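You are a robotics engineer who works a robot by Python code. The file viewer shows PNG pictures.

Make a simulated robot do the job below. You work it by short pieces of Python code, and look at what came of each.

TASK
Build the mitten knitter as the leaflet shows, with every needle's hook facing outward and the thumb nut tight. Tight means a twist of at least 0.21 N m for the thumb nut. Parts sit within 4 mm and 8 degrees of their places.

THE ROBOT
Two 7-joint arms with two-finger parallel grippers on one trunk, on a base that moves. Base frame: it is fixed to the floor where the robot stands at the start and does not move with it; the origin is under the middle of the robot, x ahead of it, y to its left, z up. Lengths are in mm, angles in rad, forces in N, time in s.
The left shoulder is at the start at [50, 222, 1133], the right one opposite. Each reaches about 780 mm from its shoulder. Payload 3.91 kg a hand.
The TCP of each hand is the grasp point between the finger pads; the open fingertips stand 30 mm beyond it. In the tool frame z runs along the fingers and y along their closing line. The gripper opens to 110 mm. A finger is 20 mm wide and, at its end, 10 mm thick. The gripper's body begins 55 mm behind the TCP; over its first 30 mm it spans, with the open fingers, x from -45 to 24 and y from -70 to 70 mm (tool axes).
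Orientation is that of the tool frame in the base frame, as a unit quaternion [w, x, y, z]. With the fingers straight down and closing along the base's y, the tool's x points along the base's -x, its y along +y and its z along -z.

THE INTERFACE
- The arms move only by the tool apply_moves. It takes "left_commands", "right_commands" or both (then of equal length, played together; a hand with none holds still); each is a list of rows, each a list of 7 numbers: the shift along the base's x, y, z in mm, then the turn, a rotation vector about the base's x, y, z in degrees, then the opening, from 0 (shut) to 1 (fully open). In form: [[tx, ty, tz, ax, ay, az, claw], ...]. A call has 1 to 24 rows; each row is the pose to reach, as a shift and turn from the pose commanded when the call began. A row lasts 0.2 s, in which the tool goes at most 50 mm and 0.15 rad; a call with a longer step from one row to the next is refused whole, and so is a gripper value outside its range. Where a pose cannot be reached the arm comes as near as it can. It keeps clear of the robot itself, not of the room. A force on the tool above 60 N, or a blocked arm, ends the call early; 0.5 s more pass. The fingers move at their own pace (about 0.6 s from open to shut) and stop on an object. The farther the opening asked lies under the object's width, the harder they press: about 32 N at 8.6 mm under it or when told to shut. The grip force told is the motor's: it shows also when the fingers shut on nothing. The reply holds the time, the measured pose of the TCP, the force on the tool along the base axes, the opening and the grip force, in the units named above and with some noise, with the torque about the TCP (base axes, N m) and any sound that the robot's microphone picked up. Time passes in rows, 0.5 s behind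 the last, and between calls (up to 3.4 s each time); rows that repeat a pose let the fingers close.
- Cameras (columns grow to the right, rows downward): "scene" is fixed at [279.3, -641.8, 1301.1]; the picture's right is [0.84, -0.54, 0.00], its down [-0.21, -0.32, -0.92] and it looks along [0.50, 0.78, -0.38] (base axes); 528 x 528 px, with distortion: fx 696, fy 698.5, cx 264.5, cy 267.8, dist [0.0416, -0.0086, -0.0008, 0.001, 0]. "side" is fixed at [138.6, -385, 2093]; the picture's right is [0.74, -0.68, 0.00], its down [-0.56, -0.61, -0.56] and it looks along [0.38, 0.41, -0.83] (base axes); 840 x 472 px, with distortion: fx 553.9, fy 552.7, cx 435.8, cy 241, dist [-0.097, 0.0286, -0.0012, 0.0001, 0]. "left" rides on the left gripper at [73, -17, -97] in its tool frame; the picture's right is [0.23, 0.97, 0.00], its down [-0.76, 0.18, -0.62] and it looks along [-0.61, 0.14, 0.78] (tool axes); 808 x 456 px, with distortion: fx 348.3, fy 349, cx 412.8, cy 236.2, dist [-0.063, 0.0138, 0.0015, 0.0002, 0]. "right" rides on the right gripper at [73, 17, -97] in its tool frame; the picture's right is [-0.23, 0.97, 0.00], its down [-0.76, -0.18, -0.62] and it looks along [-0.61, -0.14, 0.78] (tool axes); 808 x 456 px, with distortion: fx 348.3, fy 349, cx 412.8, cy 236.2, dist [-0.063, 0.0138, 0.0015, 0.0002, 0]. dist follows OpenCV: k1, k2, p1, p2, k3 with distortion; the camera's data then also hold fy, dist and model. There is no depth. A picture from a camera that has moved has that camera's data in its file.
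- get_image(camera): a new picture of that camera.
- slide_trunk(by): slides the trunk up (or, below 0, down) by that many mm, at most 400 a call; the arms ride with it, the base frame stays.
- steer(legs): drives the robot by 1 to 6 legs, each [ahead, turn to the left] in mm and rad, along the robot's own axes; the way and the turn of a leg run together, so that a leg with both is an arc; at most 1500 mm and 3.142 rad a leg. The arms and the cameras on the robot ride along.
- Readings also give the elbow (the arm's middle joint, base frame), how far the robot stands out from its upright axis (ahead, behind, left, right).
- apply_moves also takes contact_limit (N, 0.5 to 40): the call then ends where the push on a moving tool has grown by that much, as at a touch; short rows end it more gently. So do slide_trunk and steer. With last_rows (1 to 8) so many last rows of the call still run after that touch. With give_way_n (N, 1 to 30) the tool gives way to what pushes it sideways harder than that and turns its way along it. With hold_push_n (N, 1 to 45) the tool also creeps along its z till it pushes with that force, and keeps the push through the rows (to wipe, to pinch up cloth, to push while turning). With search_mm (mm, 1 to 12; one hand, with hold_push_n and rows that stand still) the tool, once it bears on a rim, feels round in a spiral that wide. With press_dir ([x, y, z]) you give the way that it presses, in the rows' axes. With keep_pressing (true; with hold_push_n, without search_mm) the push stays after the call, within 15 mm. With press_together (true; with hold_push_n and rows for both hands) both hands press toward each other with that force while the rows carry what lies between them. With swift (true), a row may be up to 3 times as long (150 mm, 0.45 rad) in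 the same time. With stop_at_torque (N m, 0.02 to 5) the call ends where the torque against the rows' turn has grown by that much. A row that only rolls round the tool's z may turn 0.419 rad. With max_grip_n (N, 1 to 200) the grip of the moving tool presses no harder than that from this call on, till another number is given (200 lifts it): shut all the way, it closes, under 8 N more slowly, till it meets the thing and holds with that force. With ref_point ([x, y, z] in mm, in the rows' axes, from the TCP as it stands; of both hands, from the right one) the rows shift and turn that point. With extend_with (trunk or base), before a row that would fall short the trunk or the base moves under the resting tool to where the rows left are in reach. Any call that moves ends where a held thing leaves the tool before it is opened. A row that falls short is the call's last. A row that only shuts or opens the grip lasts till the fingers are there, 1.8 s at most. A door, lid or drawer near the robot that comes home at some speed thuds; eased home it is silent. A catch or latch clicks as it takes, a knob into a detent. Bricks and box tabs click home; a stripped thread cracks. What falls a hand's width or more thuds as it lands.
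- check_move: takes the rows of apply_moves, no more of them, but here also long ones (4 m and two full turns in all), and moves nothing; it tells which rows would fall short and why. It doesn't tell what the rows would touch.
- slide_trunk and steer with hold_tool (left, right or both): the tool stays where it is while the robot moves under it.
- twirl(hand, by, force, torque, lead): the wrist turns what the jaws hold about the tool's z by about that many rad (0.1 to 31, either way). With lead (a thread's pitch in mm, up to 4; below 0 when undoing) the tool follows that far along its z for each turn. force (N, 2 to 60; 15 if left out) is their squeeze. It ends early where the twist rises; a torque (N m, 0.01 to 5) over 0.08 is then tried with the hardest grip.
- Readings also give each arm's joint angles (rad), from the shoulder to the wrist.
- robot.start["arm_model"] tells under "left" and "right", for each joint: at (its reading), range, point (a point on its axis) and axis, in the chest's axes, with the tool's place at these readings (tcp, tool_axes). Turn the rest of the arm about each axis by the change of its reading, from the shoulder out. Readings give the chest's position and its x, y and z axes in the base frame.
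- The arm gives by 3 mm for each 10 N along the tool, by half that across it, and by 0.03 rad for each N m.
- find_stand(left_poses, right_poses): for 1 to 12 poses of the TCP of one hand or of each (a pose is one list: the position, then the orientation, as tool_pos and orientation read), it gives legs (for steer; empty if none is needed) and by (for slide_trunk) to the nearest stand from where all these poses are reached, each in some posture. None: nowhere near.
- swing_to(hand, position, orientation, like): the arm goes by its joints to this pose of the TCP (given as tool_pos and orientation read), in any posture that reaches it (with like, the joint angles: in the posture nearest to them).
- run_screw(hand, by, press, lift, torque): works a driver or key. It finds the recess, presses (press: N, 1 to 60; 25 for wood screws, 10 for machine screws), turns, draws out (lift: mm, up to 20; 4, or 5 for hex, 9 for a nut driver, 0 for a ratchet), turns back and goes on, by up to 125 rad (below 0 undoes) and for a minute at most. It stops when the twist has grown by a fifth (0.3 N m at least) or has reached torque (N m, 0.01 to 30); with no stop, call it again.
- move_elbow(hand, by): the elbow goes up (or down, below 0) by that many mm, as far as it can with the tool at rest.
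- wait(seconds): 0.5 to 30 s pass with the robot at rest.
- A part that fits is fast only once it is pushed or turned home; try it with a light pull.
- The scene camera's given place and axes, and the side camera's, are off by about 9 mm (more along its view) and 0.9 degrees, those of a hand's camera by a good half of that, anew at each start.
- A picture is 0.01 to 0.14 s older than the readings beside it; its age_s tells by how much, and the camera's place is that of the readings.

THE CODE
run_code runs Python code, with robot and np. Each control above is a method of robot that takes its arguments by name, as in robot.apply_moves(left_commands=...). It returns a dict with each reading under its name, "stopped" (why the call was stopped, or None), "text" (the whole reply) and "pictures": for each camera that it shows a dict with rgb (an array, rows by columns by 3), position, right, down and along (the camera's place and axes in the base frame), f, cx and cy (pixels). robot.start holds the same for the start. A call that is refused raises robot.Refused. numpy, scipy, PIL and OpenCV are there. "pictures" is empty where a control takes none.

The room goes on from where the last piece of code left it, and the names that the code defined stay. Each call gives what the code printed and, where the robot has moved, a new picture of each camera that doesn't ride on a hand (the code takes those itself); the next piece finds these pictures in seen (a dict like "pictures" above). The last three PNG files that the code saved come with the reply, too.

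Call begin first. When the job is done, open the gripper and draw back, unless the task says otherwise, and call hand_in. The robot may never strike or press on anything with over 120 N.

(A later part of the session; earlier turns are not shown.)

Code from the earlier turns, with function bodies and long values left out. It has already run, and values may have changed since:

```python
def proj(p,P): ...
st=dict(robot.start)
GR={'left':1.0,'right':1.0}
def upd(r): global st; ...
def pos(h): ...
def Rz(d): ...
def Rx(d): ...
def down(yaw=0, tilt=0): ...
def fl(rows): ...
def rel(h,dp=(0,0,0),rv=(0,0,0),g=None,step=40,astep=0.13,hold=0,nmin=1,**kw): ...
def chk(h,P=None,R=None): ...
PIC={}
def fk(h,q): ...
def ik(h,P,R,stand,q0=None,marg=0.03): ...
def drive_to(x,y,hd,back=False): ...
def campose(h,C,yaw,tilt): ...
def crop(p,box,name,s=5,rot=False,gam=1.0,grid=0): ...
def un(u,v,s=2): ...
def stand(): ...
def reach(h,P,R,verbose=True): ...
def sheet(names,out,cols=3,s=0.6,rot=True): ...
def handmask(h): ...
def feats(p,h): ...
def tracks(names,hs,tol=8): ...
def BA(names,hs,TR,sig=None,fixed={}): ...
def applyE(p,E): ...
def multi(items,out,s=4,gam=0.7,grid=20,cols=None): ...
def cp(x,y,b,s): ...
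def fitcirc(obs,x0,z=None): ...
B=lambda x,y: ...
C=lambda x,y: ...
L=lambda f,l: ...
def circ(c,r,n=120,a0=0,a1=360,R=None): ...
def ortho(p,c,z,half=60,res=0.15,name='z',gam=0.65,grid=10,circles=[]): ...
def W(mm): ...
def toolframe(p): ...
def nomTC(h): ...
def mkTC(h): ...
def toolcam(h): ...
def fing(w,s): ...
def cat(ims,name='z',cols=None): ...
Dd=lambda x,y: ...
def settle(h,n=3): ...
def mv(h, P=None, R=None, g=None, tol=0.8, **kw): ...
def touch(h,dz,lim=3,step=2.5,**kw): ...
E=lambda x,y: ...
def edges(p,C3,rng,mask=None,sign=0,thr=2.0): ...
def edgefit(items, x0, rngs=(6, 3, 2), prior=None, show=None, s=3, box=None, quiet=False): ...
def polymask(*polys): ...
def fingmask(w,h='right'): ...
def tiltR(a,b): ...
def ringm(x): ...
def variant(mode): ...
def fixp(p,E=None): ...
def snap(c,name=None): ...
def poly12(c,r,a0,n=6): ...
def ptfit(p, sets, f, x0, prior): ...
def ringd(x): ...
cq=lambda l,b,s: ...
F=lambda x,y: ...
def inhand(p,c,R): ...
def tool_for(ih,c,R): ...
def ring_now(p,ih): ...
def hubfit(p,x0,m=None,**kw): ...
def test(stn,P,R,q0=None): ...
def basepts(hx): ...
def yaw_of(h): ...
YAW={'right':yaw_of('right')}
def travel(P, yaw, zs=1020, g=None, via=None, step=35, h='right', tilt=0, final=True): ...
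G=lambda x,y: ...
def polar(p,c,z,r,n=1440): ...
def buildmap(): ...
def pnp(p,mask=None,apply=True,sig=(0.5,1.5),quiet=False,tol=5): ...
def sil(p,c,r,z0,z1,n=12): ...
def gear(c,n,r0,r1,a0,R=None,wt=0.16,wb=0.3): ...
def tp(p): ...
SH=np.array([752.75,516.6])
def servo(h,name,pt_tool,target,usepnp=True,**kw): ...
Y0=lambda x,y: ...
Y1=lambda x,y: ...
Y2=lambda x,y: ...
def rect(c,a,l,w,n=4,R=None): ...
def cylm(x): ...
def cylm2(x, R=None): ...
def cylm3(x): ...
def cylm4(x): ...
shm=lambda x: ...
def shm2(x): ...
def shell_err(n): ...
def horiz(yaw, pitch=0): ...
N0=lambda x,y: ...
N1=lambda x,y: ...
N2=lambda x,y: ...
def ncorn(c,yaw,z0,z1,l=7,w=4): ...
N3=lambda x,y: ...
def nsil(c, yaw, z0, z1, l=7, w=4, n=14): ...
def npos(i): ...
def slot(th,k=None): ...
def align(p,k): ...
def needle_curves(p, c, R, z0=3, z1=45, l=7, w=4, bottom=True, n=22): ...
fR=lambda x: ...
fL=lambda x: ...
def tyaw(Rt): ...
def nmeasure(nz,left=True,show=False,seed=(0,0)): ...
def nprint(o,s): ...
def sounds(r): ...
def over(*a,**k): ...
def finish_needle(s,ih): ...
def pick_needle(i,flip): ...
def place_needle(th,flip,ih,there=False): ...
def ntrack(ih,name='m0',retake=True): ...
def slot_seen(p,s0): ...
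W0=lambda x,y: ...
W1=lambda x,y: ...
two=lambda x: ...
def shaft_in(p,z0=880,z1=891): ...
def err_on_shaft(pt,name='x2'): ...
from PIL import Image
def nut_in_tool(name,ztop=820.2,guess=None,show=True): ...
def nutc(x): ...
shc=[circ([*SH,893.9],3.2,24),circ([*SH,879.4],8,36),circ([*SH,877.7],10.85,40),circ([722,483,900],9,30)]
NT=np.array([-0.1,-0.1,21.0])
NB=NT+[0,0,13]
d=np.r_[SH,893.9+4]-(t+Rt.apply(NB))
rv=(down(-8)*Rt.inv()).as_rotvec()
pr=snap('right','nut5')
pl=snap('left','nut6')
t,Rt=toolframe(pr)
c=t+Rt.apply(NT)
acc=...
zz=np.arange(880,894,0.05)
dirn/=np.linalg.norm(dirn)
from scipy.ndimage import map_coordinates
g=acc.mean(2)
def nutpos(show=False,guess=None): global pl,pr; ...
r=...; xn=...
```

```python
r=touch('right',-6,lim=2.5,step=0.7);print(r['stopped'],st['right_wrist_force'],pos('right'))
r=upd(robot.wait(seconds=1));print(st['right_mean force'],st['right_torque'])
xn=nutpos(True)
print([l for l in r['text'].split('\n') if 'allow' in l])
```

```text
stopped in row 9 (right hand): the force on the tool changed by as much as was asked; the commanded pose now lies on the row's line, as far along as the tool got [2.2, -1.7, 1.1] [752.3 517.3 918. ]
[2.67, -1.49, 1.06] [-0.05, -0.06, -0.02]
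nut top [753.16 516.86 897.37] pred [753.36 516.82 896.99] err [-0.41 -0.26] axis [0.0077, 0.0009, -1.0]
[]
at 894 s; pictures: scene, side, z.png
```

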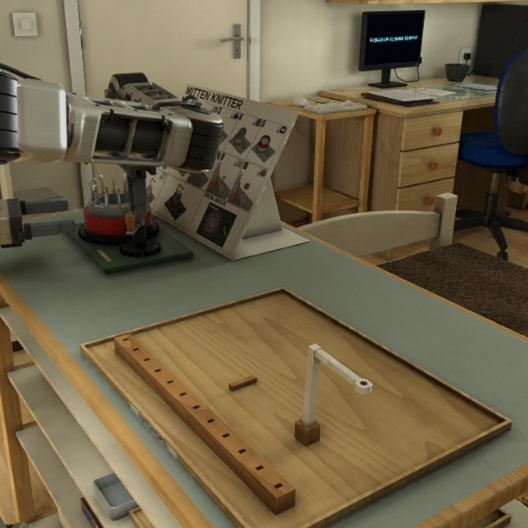

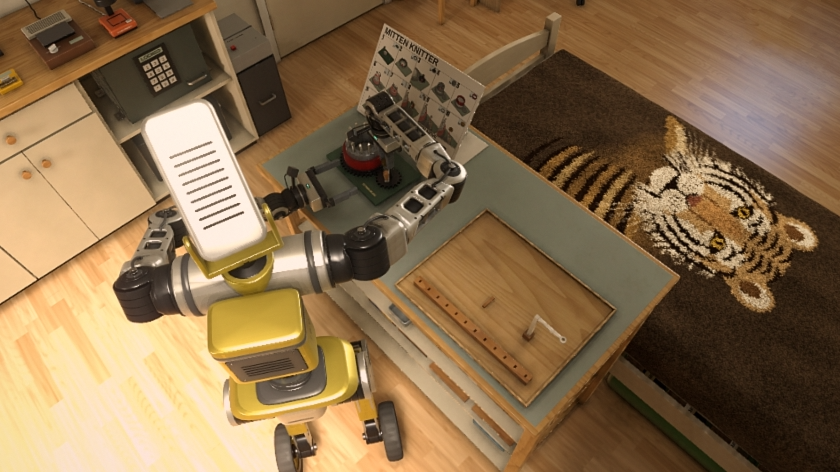

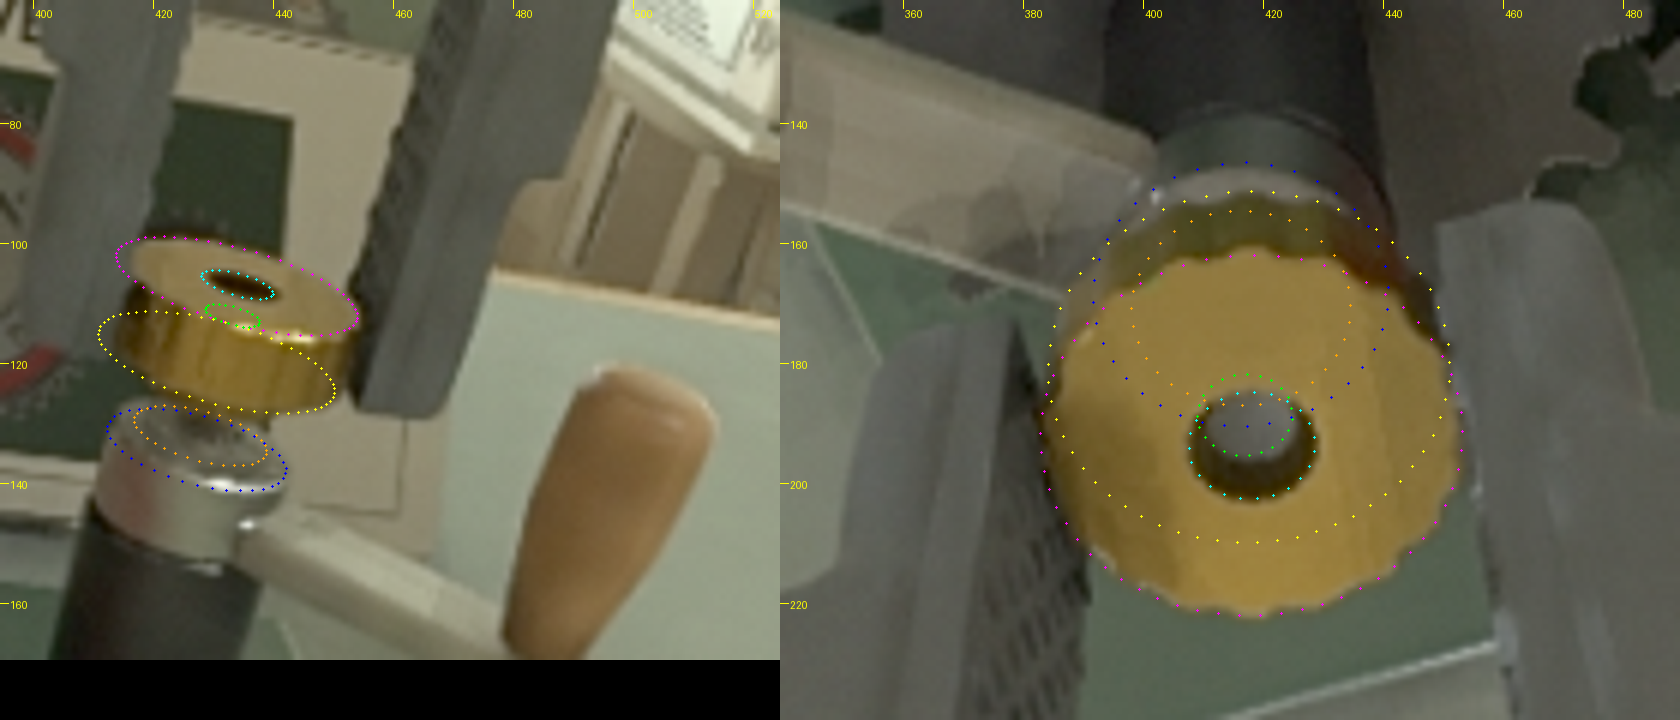

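```python
r=rel('right',(0.5,-0.3,0),hold=3);print(st['right_mean force'],pos('right'))
r=upd(robot.apply_moves(right_commands=fl([[0,0,0,0,0,0,0]]*6),hold_push_n=3));sounds(r)
print(r['text'])
xn=nutpos(True)
```

```text
[2.88, -1.5, 0.99] [752.3 517.3 918. ]
time_s: 896.1
left_tool_pos: [609.0, 555.1, 895.6]
left_orientation: [0.074, 0.705, -0.074, 0.701]
left_wrist_force: [0.2, 0.1, -0.1]
left_mean force: [-0.22, -0.01, -0.29]
left_torque: [0.0, 0.01, 0.05]
left_gripper_width: 110.0
left_gripper_force: 0.0
left_joint angles: [1.1, 0.131, -1.782, 1.225, -2.059, -0.389, 0.103]
left_elbow: [160.4, 622.5, 1015.1]
right_tool_pos: [752.3, 517.3, 918.0]
right_orientation: [0.003, 0.07, 0.998, 0.002]
right_wrist_force: [2.4, -1.4, 2.7]
right_mean force: [2.62, -1.64, 2.02]
right_torque: [-0.07, -0.06, 0.01]
right_gripper_width: 27.0
right_gripper_force: 18.8
right_joint angles: [1.215, 0.853, -1.157, 1.379, -1.833, 1.66, -1.484]
right_elbow: [720.6, 231.2, 1087.7]
right joints allow a turn about the tool's z of: [4.712, -1.396]
trunk travel left (down, up): [-395.0, 88.0]
robot x, y, heading: [219.6, 228.6, 1.055]
stands out: [576.0, 293.0, 308.0, 503.0]
chest position: [215.5, 227.8, 1152.3]
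chest axes: [[0.4946, 0.8691, 0.0002], [-0.8691, 0.4946, 0.0002], [0.0, -0.0003, 1.0]]
nut top [753.26 516.84 897.3 ] pred [753.46 516.8  896.94] err [-0.51 -0.24] axis [0.0079, 0.0009, -1.0]
at 896 s; pictures: scene, side, z.png
```

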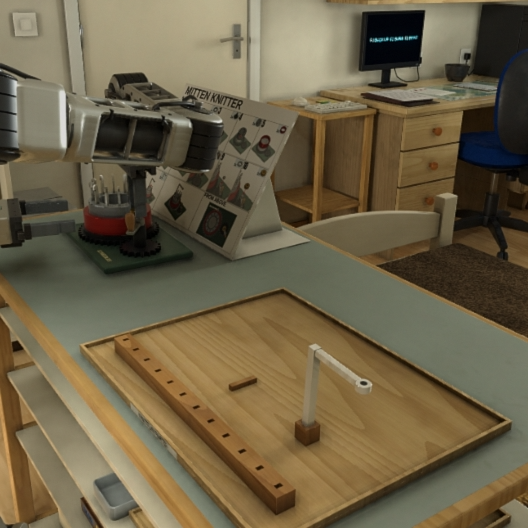

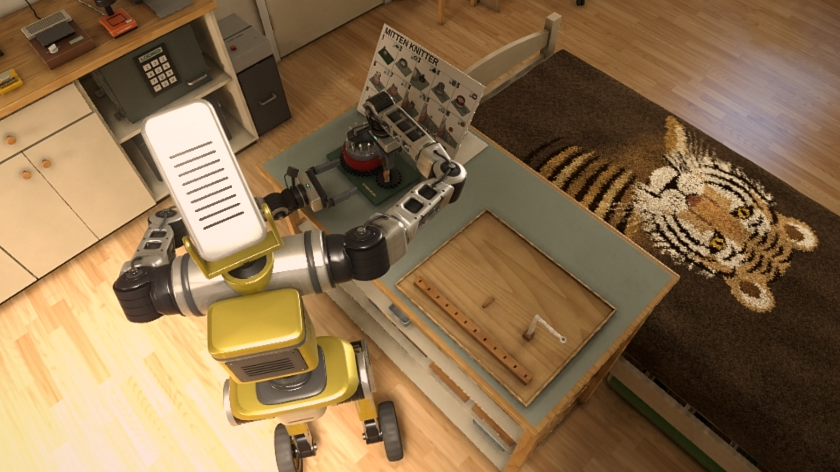

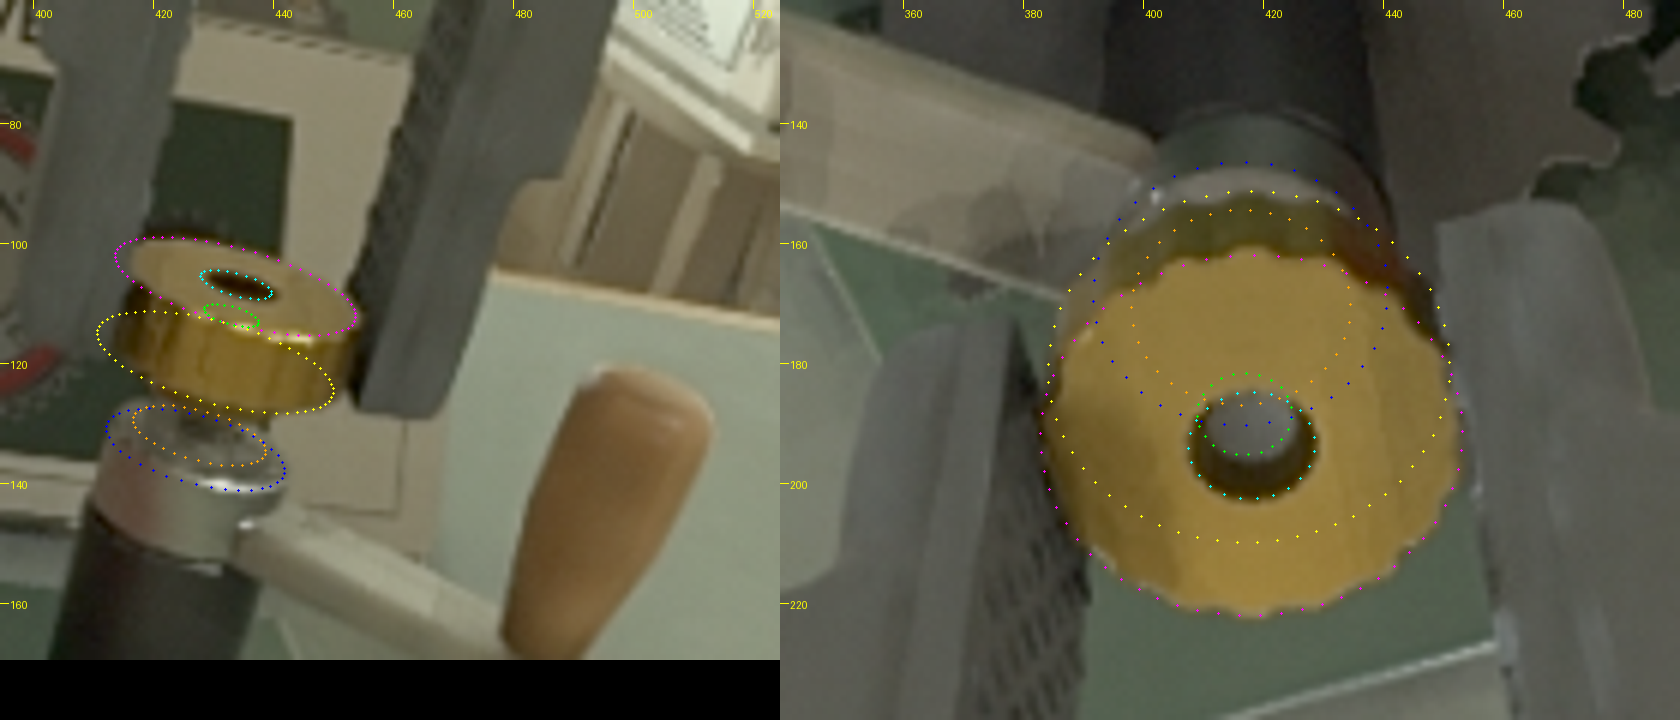

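```python
r=rel('right',(0.6,-0.3,0),hold=3);print(st['right_mean force'],pos('right'))
rows=[[0,0,0,0,0,-a,0] for a in np.linspace(8,176,22)]+[[0,0,0,0,0,-176,0]]*2
print(robot.check_move(right_commands=fl(rows))['text'][:200])
r=upd(robot.apply_moves(right_commands=fl(rows),hold_push_n=4,stop_at_torque=0.15));sounds(r)
print(r['stopped'],pos('right'),yaw_of('right'),st['right_wrist_force'],st['right_torque'],st['right_gripper_width'])
pl=snap('left','nut7');pnp(pl,handmask('left'),sig=(1,2))
pr=snap('right','nut8')
cat([over(pl,nutc(xn)[:3]+shc[:3],(395,60,525,170),6,None),crop(pr,(300,80,520,260),None,4)],'z')
```

```text
[1.18, -0.43, 2.95] [752.3 517.3 918. ]
every row is in reach
None [752.  515.8 918. ] 176.10173229099559 [-3.0, -1.7, 3.8] [0.04, 0.02, 0.04] 27.0
pnp n 122 / 135 med 0.18 shift [1.31 0.31 0.06] mrad [ 2.02 -0.15  0.11]
at 902 s; pictures: scene, side, z.png
```

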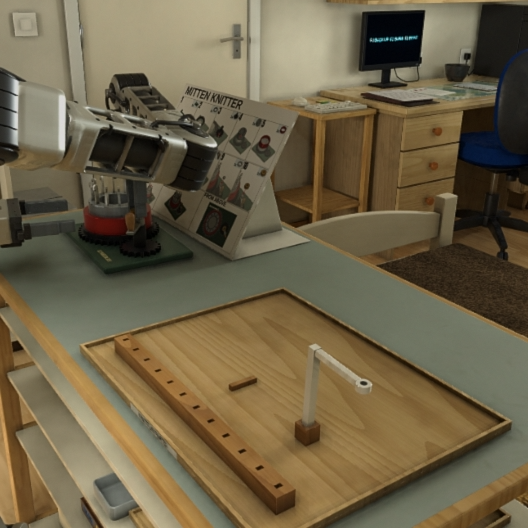

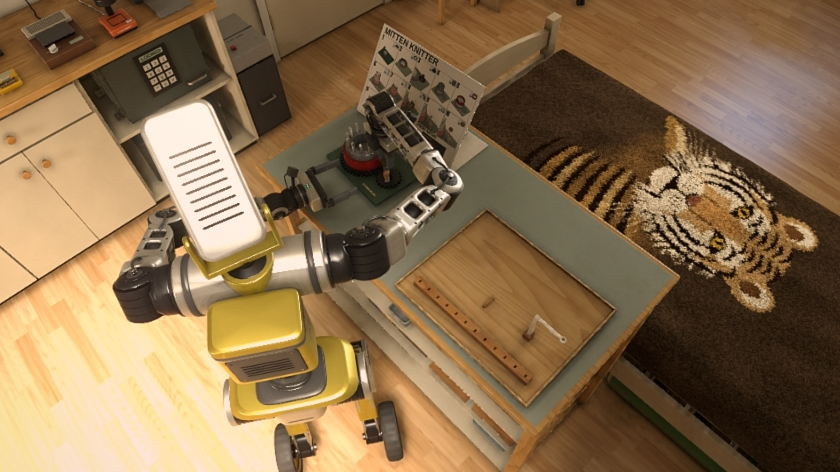

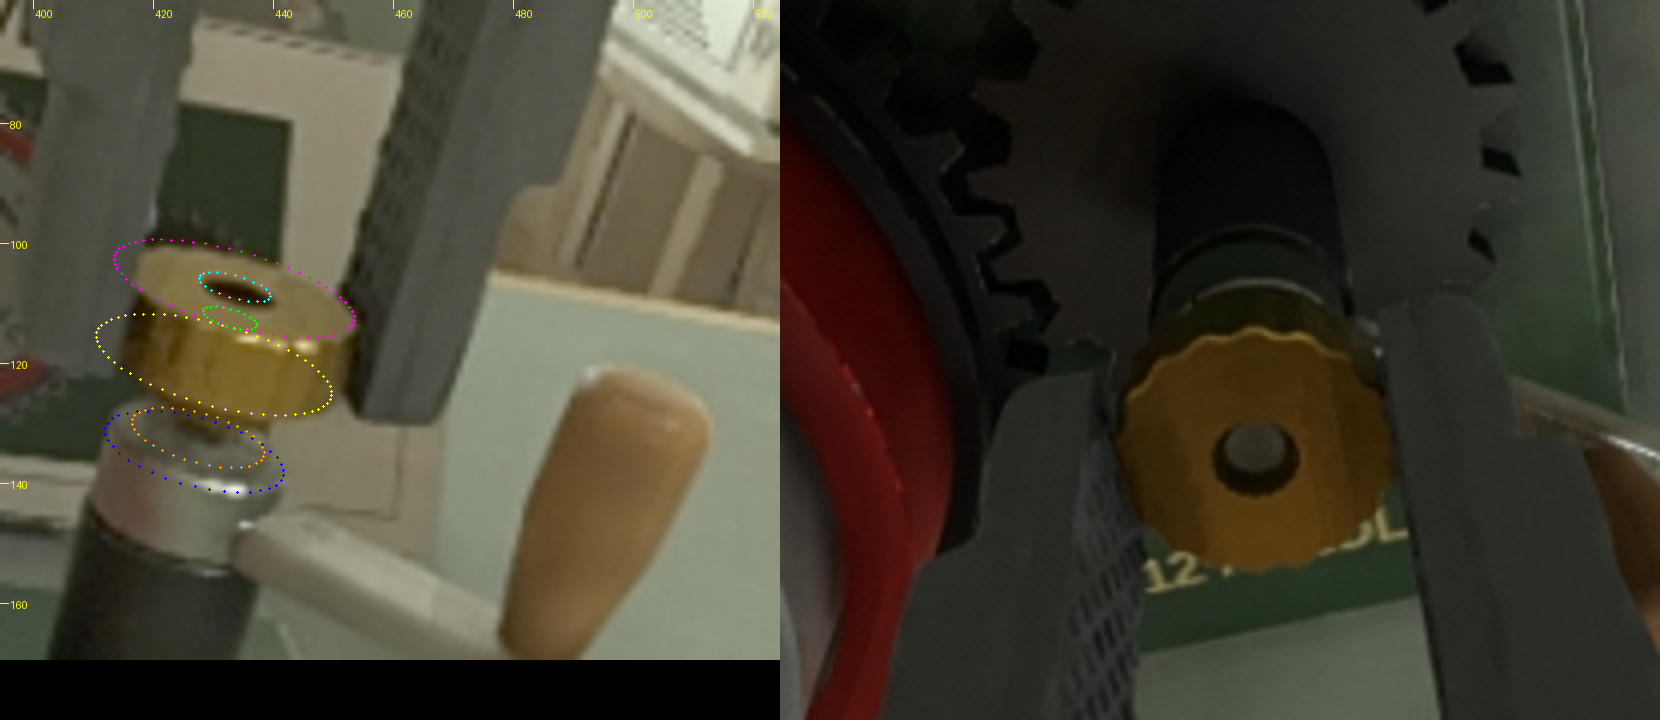

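```python
r=rel('right',(-0.3,-0.3,0.8),hold=3);print(st['right_mean force'],pos('right'))
r=upd(robot.twirl(hand='right',by=4*np.pi,force=12,lead=1.25,torque=0.08));sounds(r)
print(r['text'])
GR['right']=st['right_gripper_width']/110
pl=snap('left','nut7');pnp(pl,handmask('left'),sig=(1,2))
pr=snap('right','nut8')
print(yaw_of('right'))
cat([over(pl,nutc(xn)[:3]+shc[:3],(395,60,525,170),6,None),crop(pr,(300,80,520,260),None,4)],'z')
```

```text
[-2.75, 1.69, 0.47] [752.  515.7 918. ]
time_s: 950.0
left_tool_pos: [609.0, 555.3, 895.5]
left_orientation: [0.074, 0.705, -0.074, 0.701]
left_wrist_force: [-0.2, -0.1, -0.7]
left_mean force: [0.02, 0.05, 0.14]
left_torque: [-0.02, 0.03, 0.01]
left_gripper_width: 110.0
left_gripper_force: 0.1
left_joint angles: [1.1, 0.131, -1.782, 1.225, -2.059, -0.389, 0.103]
left_elbow: [160.4, 622.5, 1015.1]
right_tool_pos: [753.4, 516.5, 915.3]
right_orientation: [-0.004, 0.999, -0.035, -0.007]
right_wrist_force: [0.2, -0.1, -0.5]
right_mean force: [0.32, 0.13, -0.3]
right_torque: [0.03, 0.0, 0.01]
right_gripper_width: 42.5
right_gripper_force: 0.1
right_joint angles: [1.117, 0.824, -1.0, 1.37, -1.901, 1.716, 1.557]
right_elbow: [713.6, 231.8, 1067.0]
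trunk travel left (down, up): [-395.0, 88.0]
robot x, y, heading: [219.6, 228.6, 1.055]
stands out: [576.0, 293.0, 309.0, 500.0]
chest position: [215.5, 228.0, 1152.3]
chest axes: [[0.4946, 0.8691, 0.0], [-0.8691, 0.4946, 0.0], [0.0, 0.0, 1.0]]
fingers rolled: 12.566
strokes: 5
pnp n 106 / 112 med 0.19 shift [ 1.32  0.25 -0.05] mrad [ 1.98 -0.1   0.18]
175.98385149660922
at 950 s; pictures: scene, side, z.png
```

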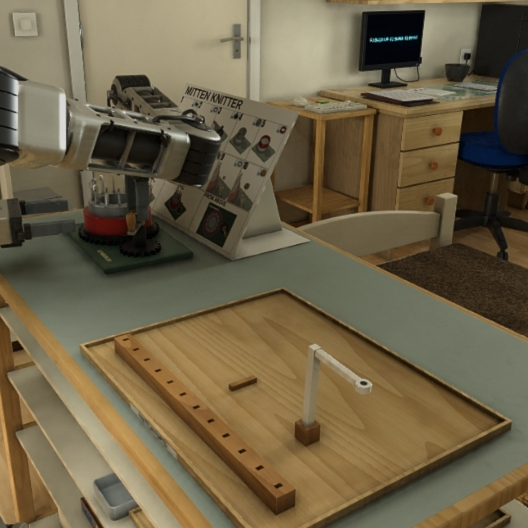

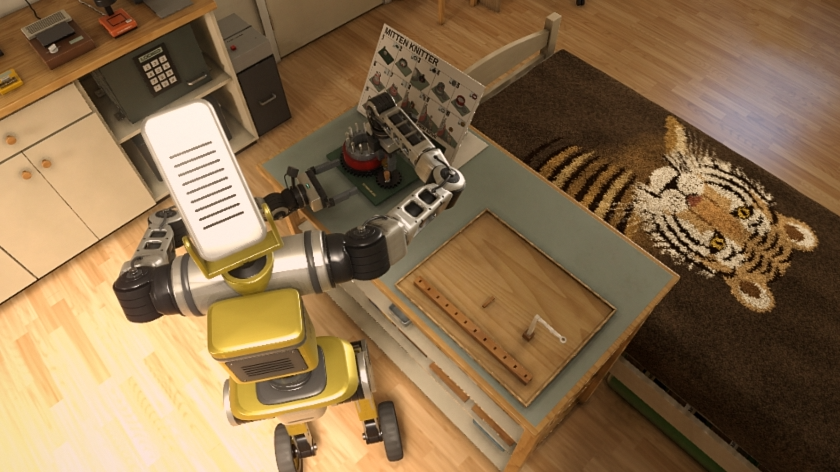

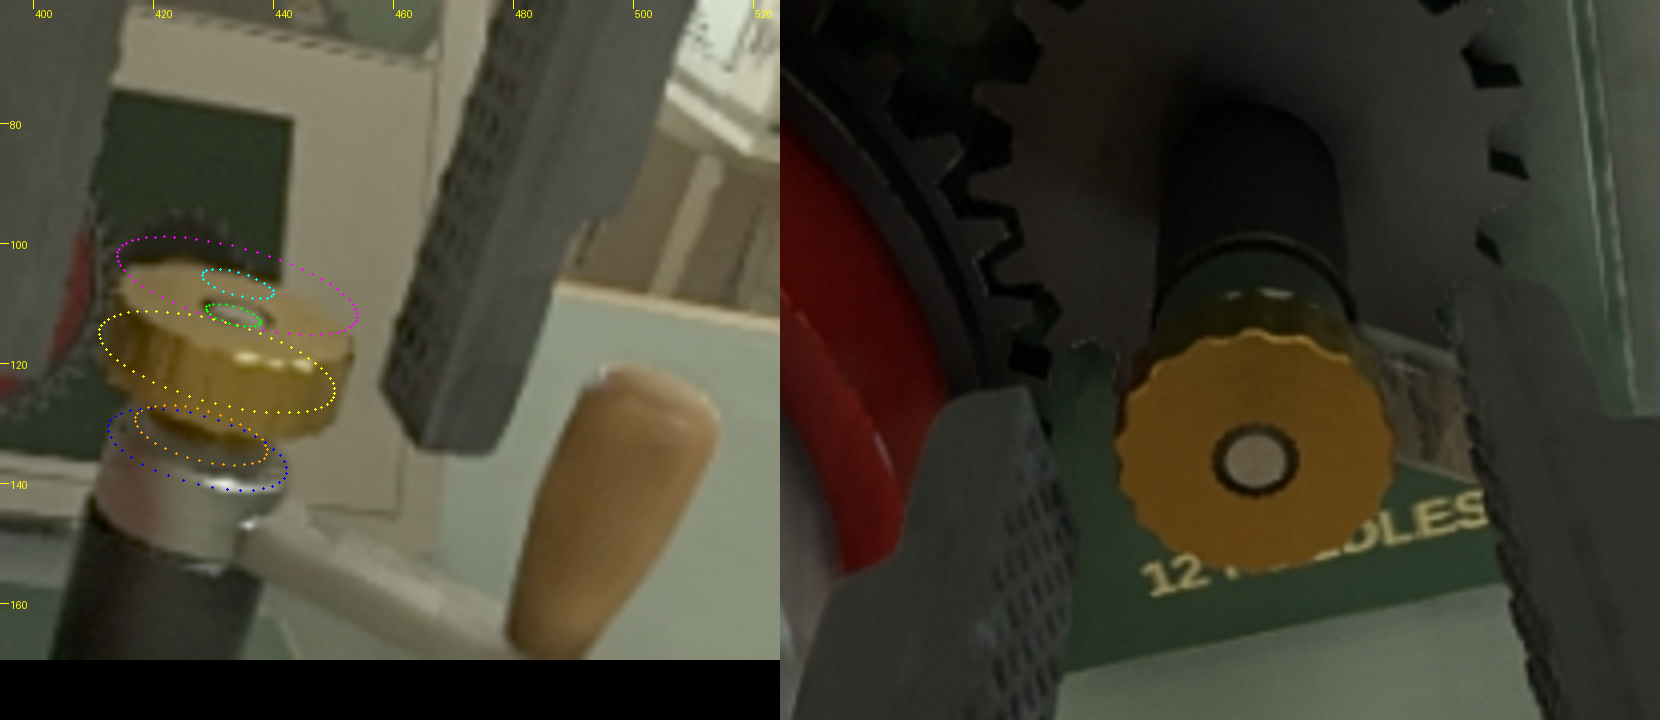

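```python
r=upd(robot.twirl(hand='right',by=4*np.pi,force=12,lead=1.25,torque=0.30));sounds(r)
print(r['text'])
GR['right']=st['right_gripper_width']/110
pl=snap('left','nut7');pnp(pl,handmask('left'),sig=(1,2))
pr=snap('right','nut8')
print(yaw_of('right'))
cat([over(pl,nutc(np.r_[SH,892.4])[:3]+shc[:3],(395,60,525,170),6,None),crop(pr,(300,80,520,260),None,4)],'z')
```

```text
time_s: 1000.6
left_tool_pos: [609.0, 555.3, 895.5]
left_orientation: [0.074, 0.706, -0.074, 0.701]
left_wrist_force: [-0.3, 0.0, 0.7]
left_mean force: [0.02, 0.31, -0.21]
left_torque: [-0.02, -0.02, -0.02]
left_gripper_width: 110.0
left_gripper_force: 0.2
left_joint angles: [1.1, 0.131, -1.782, 1.225, -2.059, -0.389, 0.103]
left_elbow: [160.4, 622.5, 1015.1]
right_tool_pos: [753.8, 516.9, 913.3]
right_orientation: [-0.003, 0.999, -0.037, -0.007]
right_wrist_force: [-0.1, 0.1, 0.3]
right_mean force: [0.08, -0.27, 0.07]
right_torque: [-0.04, -0.01, 0.0]
right_gripper_width: 42.4
right_gripper_force: 0.0
right_joint angles: [1.124, 0.826, -1.018, 1.365, -1.894, 1.705, 1.559]
right_elbow: [711.3, 230.9, 1070.9]
trunk travel left (down, up): [-395.0, 88.0]
robot x, y, heading: [219.6, 228.6, 1.055]
stands out: [576.0, 293.0, 309.0, 500.0]
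chest position: [215.5, 228.0, 1152.3]
chest axes: [[0.4946, 0.8691, 0.0], [-0.8691, 0.4946, 0.0], [0.0, 0.0, 1.0]]
fingers rolled: 12.566
strokes: 5
pnp n 106 / 110 med 0.18 shift [ 1.33  0.34 -0.15] mrad [ 2.08 -0.35  0.03]
175.7555755996357
at 1001 s; pictures: scene, side, z.png
```

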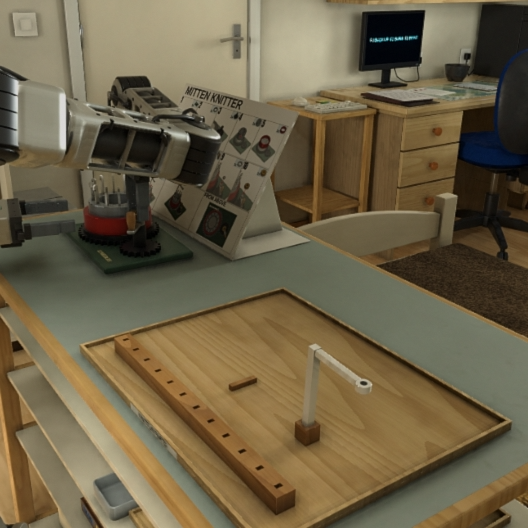

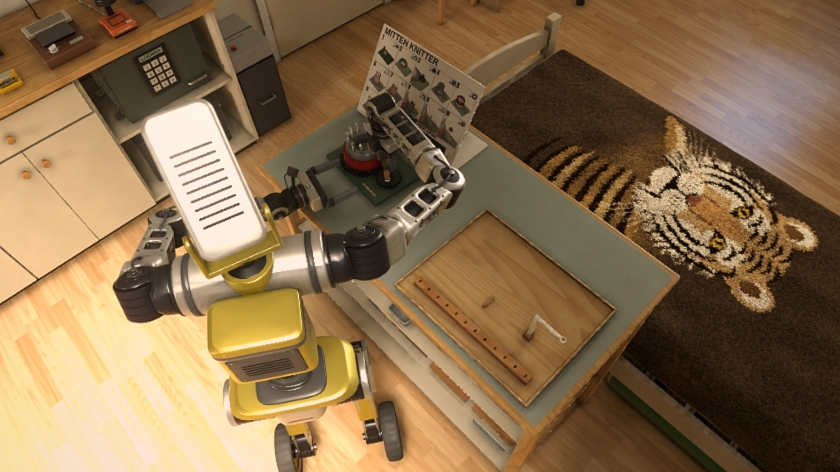

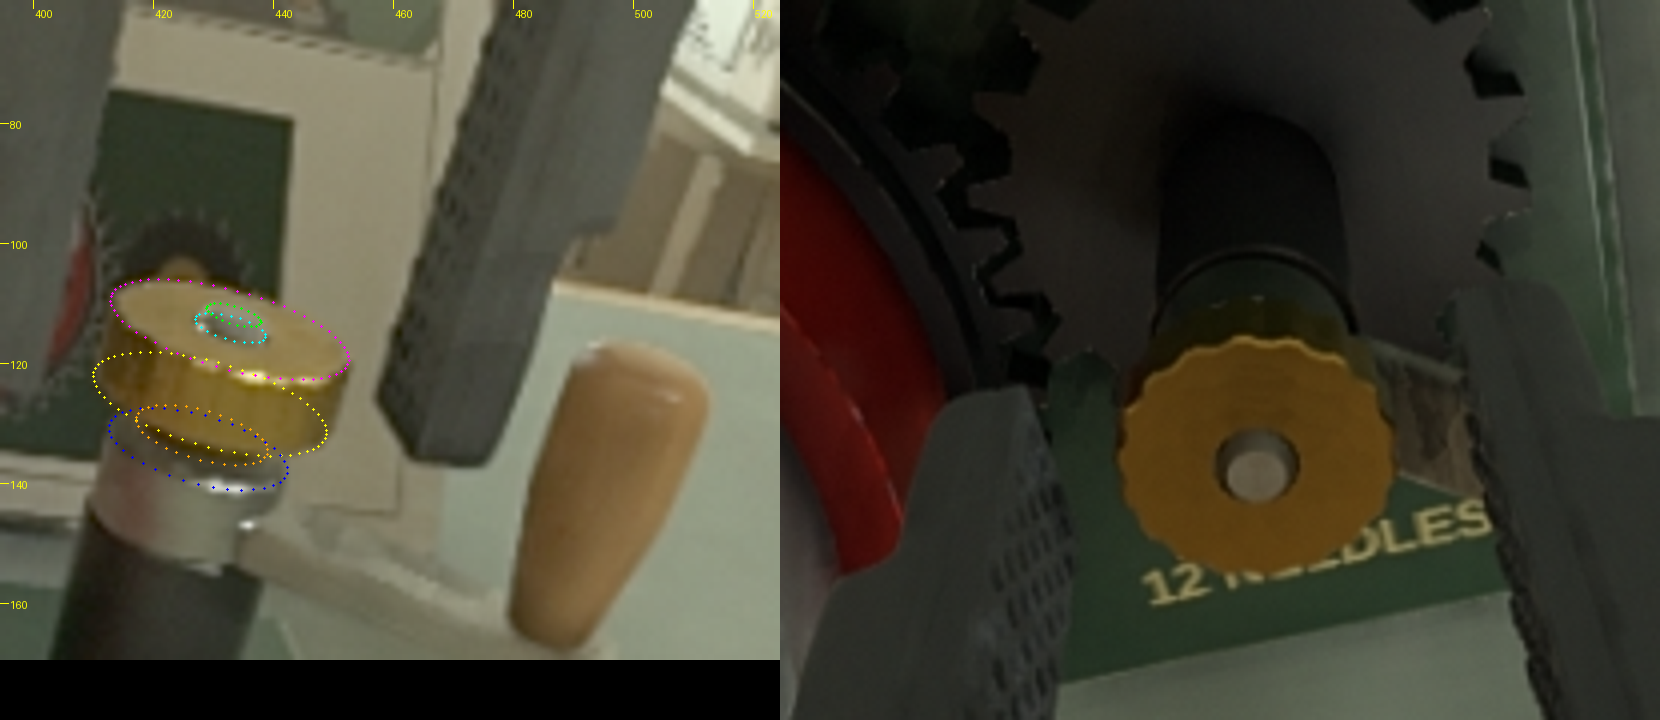

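```python
YAW['right']=-184
def tq(n=4):
    T=[]
    for i in range(n):
        r=upd(robot.wait(seconds=0.5));T.append(st['right_torque'])
    return np.mean(T,0),np.array(st['right_mean force'])
print('open',tq())
r=rel('right',g=W(32),hold=2)
r=rel('right',g=0,hold=6,max_grip_n=40);print(r['stopped'],st['right_gripper_width'],st['right_gripper_force'],tq())
for i in range(8):
    r=upd(robot.apply_moves(right_commands=fl([[0,0,0,0,0,-a,0] for a in (1,2,3,3)]),stop_at_torque=0.2));sounds(r)
    T,F=tq(3);print(i,r['stopped'],round(yaw_of('right'),2),T,F)
    if T[2]>0.2 or r['stopped']:break
```

```text
open (array([ 0.,  0., -0.]), array([ 0.11, -0.09,  0.01]))
None 26.1 31.9 (array([-0.  ,  0.  ,  0.02]), array([0.04, 0.45, 0.21]))
0 stopped in row 3 (right hand): the torque grew by the amount asked; the commanded pose is now the measured one 175.53 [ 0.04 -0.03 -0.02] [-0.08  0.29  0.01]
at 1010 s; pictures: scene, side
```

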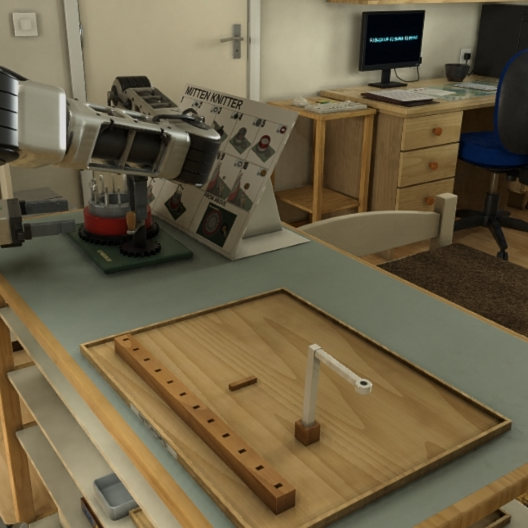

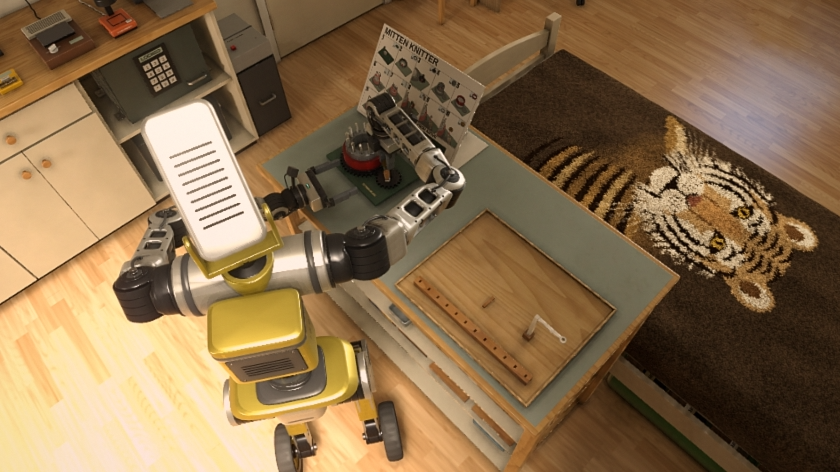

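```python
pa=snap('right','nut9')
log=[]
for i in range(30):
    r=upd(robot.apply_moves(right_commands=fl([[0,0,0,0,0,-0.4,0]]*2)));sounds(r)
    T,F=tq(3);log.append((yaw_of('right'),T[2]));print(i,r['stopped'],round(yaw_of('right'),2),T,F)
    if T[2]>0.29 or r['stopped']:break
T,F=tq(10);print('held',T.round(3).tolist(),F)
pb=snap('right','nut10')
cat([crop(pa,(300,80,520,260),None,4,gam=0.6),crop(pb,(300,80,520,260),None,4,gam=0.6)],'z')
```

```text
0 None 175.07 [0.01 0.03 0.09] [-0.19 -0.01  0.03]
1 None 174.61 [0.   0.01 0.08] [-0.07  0.49  0.38]
2 None 174.38 [ 0.01 -0.01  0.11] [ 0.25  0.24 -0.33]
3 None 173.92 [-0.    0.    0.07] [0.11 0.32 0.09]
4 None 173.69 [-0.02  0.01  0.09] [ 0.26 -0.23  0.02]
5 None 173.12 [ 0.02 -0.    0.07] [0.23 0.1  0.07]
6 None 172.66 [-0.01  0.01  0.06] [0.2  0.07 0.  ]
7 None 172.43 [ 0.02 -0.01  0.08] [-0.25  0.12  0.27]
8 None 172.09 [-0.01  0.01  0.08] [-0.02 -0.02 -0.1 ]
9 None 171.62 [0.02 0.01 0.07] [ 0.08 -0.09 -0.09]
10 None 171.17 [-0.02  0.02  0.08] [0.23 0.13 0.26]
11 None 170.82 [-0.01 -0.01  0.09] [0.15 0.14 0.03]
12 None 170.24 [0.01 0.02 0.11] [-0.2   0.11  0.02]
13 None 169.9 [-0.01 -0.    0.09] [0.02 0.08 0.4 ]
14 None 169.56 [ 0.01 -0.01  0.08] [ 0.11  0.15 -0.18]
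15 None 169.22 [ 0.03 -0.02  0.08] [0.08 0.24 0.15]
16 None 168.86 [0.02 0.02 0.1 ] [ 0.22 -0.01 -0.54]
17 None 168.41 [-0.   -0.01  0.08] [-0.02  0.08 -0.22]
18 None 167.94 [-0.01 -0.    0.08] [ 0.11 -0.05  2.44]
19 None 167.6 [-0.01 -0.02  0.1 ] [0.07 0.09 0.  ]
20 None 167.14 [0.   0.   0.09] [ 0.22 -0.43  0.03]
21 None 166.79 [0.01 0.   0.09] [ 0.13  0.23 -0.33]
22 None 166.56 [0.01 0.01 0.09] [0.25 0.39 0.24]
23 None 165.86 [-0.   -0.    0.08] [0.   0.48 0.41]
24 None 165.64 [ 0.02 -0.03  0.09] [ 0.29 -0.29  0.61]
25 None 165.18 [ 0.   -0.05  0.09] [ 2.5  -1.63  0.54]
26 None 164.71 [ 0.   -0.02  0.08] [ 2.4  -1.33  0.33]
27 None 164.37 [-0.04 -0.09  0.07] [ 2.26 -1.3   0.94]
28 None 164.01 [0.   0.01 0.07] [ 0.39 -0.23  0.16]
29 None 163.67 [ 0.   -0.04  0.09] [0.1  0.19 0.73]
held [0.005, -0.009, 0.071] [0.02 0.17 0.43]
at 1075 s; pictures: scene, side, z.png
```

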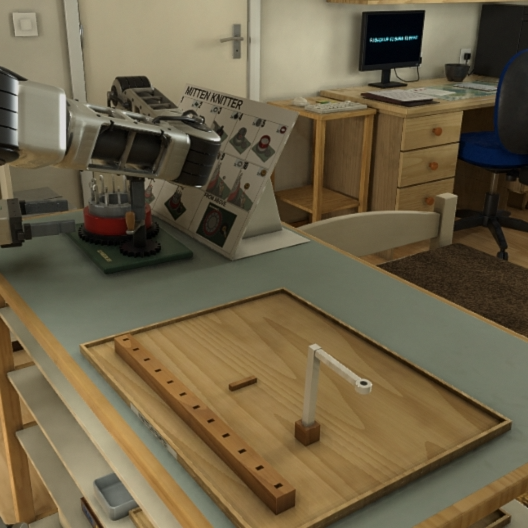

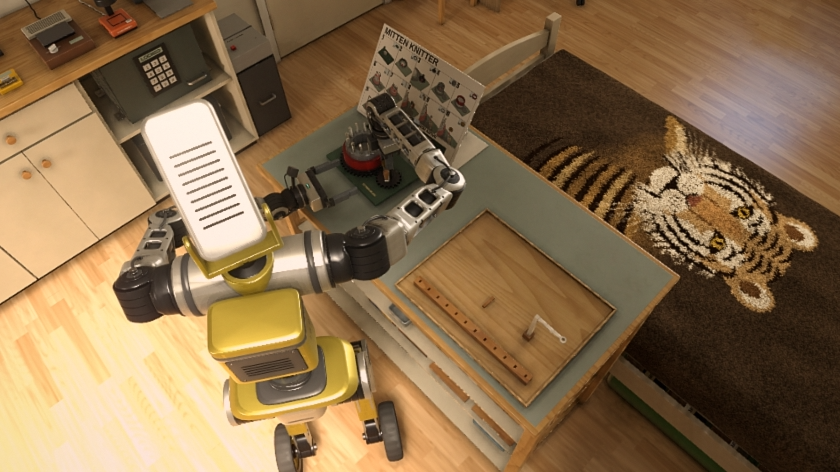

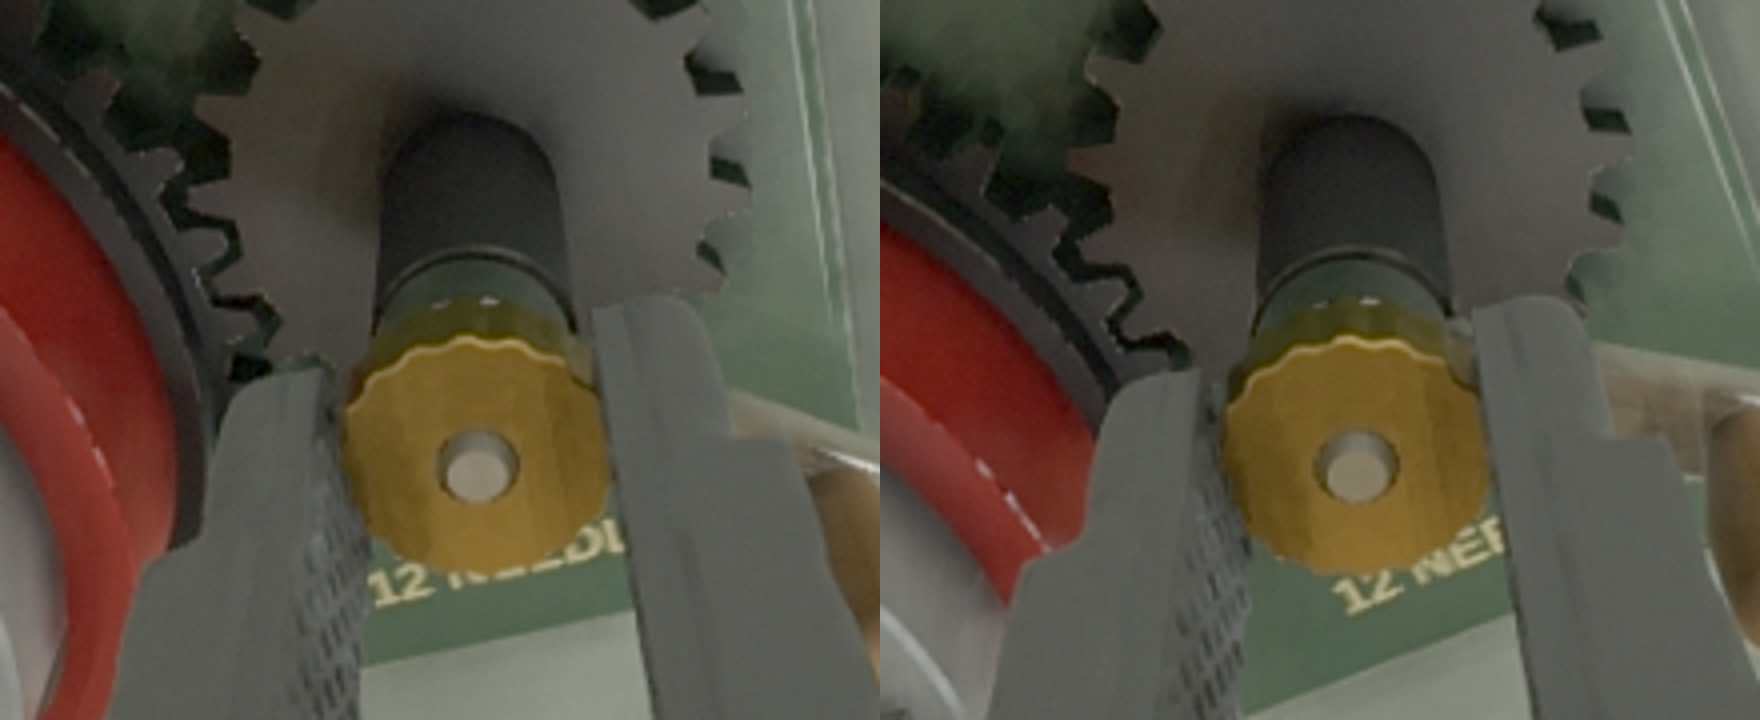

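```python
def knurl(p,z=892.4,n=None,show=False):
    c=edgefit([(p,lambda x:[circ([x[0],x[1],z],4.17,36)],None)],SH,rngs=(3,2,1.5),quiet=True)
    yaw=np.degrees(np.arctan2(*(p['position'][:2]-c)[::-1]))
    a=np.radians(yaw+np.linspace(-180,180,721));rr=np.linspace(11,16,51)
    P=np.stack([c[0]+rr[:,None]*np.cos(a),c[1]+rr[:,None]*np.sin(a),np.full((51,721),z)],-1).reshape(-1,3)
    uv=proj(p,P);im=np.stack([map_coordinates(p['rgb'][...,k].astype(float),[uv[:,1],uv[:,0]],order=3) for k in range(3)],-1).reshape(51,721,3)
    return np.degrees(a),im,c
rows_=[]
for p in (pa,pb):
    a,im,c=knurl(p);print(c,a[360])
    # shift so that columns are world angles -130..+130
    w=np.linspace(-130,130,521);im2=np.stack([[np.interp(w,a-360*round(a[360]/360),im[i,:,k]) for i in range(51)] for k in range(3)],-1)
    rows_.append(im2)
A=np.vstack(rows_);A=(255*(np.clip(A,0,255)/A.max())**0.7).astype(np.uint8)
Image.fromarray(A).resize((1563,612),Image.BICUBIC).save('z.png')
```

```text
[752.97 516.79] -15.71295891256242
[751.6  517.83] -27.53098346598561
at 1075 s; pictures: z.png
```

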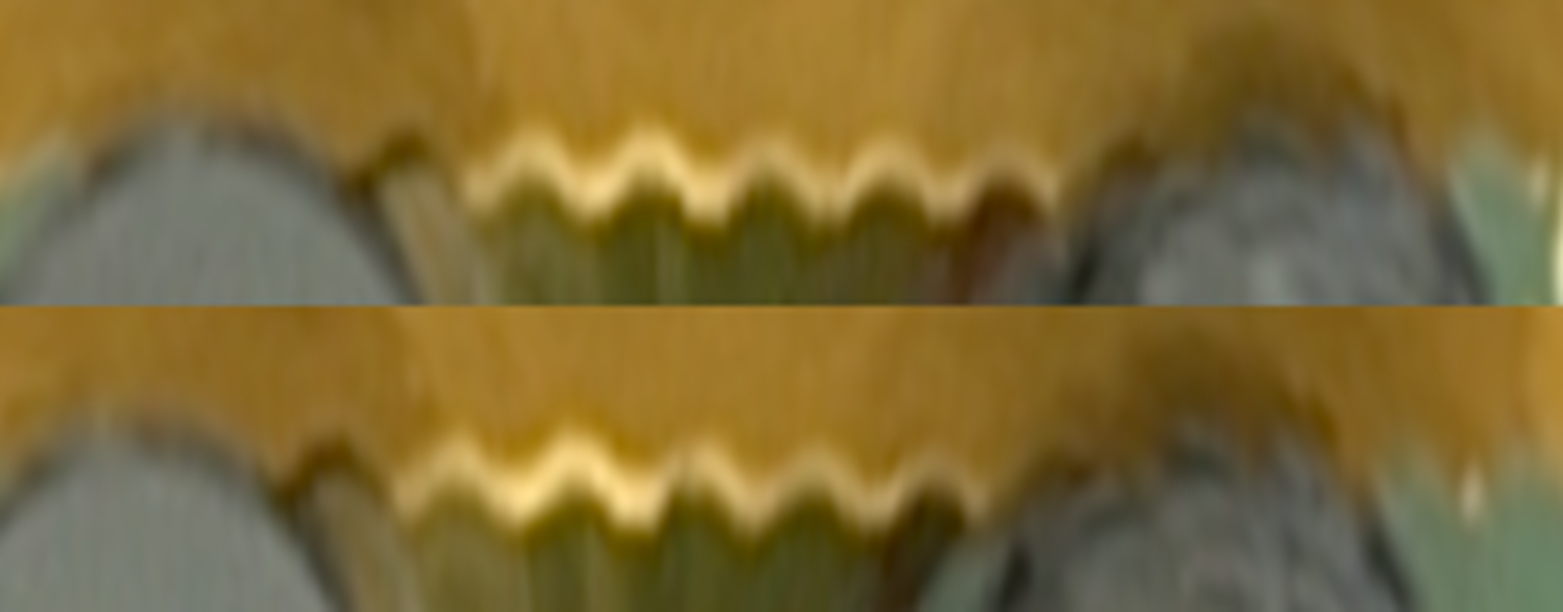

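```python
pl2=snap('left','nut11');pnp(pl2,handmask('left'),sig=(1,2))
for p in (PIC['nut6'],PIC['nut7'],pl2):
    z=edgefit([(p,lambda x:[circ([753.1,516.8,x[0]],13.6,40,120,215),circ([753.1,516.8,x[0]],13.6,40,-50,20)],None)],[897.3 if p is PIC['nut6'] else 892.4],rngs=(2.5,1.5),quiet=True);print(z)
def crankc(ang,L=47.5):
    k=np.array(SH)+L*np.array([np.cos(np.radians(ang)),np.sin(np.radians(ang))])
    return [circ([*k,904],7.5,30),circ([*k,878],5.5,30)]
cat([over(p,crankc(-132)+nutc(np.r_[753.1,516.8,892.4])[:3],(400,85,525,190),5,None) for p in (PIC['nut6'],PIC['nut7'],pl2)],'z')
```

```text
pnp n 112 / 121 med 0.19 shift [ 1.33  0.28 -0.05] mrad [ 2.04 -0.09  0.14]
[897.33]
[892.26]
[892.26]
at 1075 s; pictures: z.png
```

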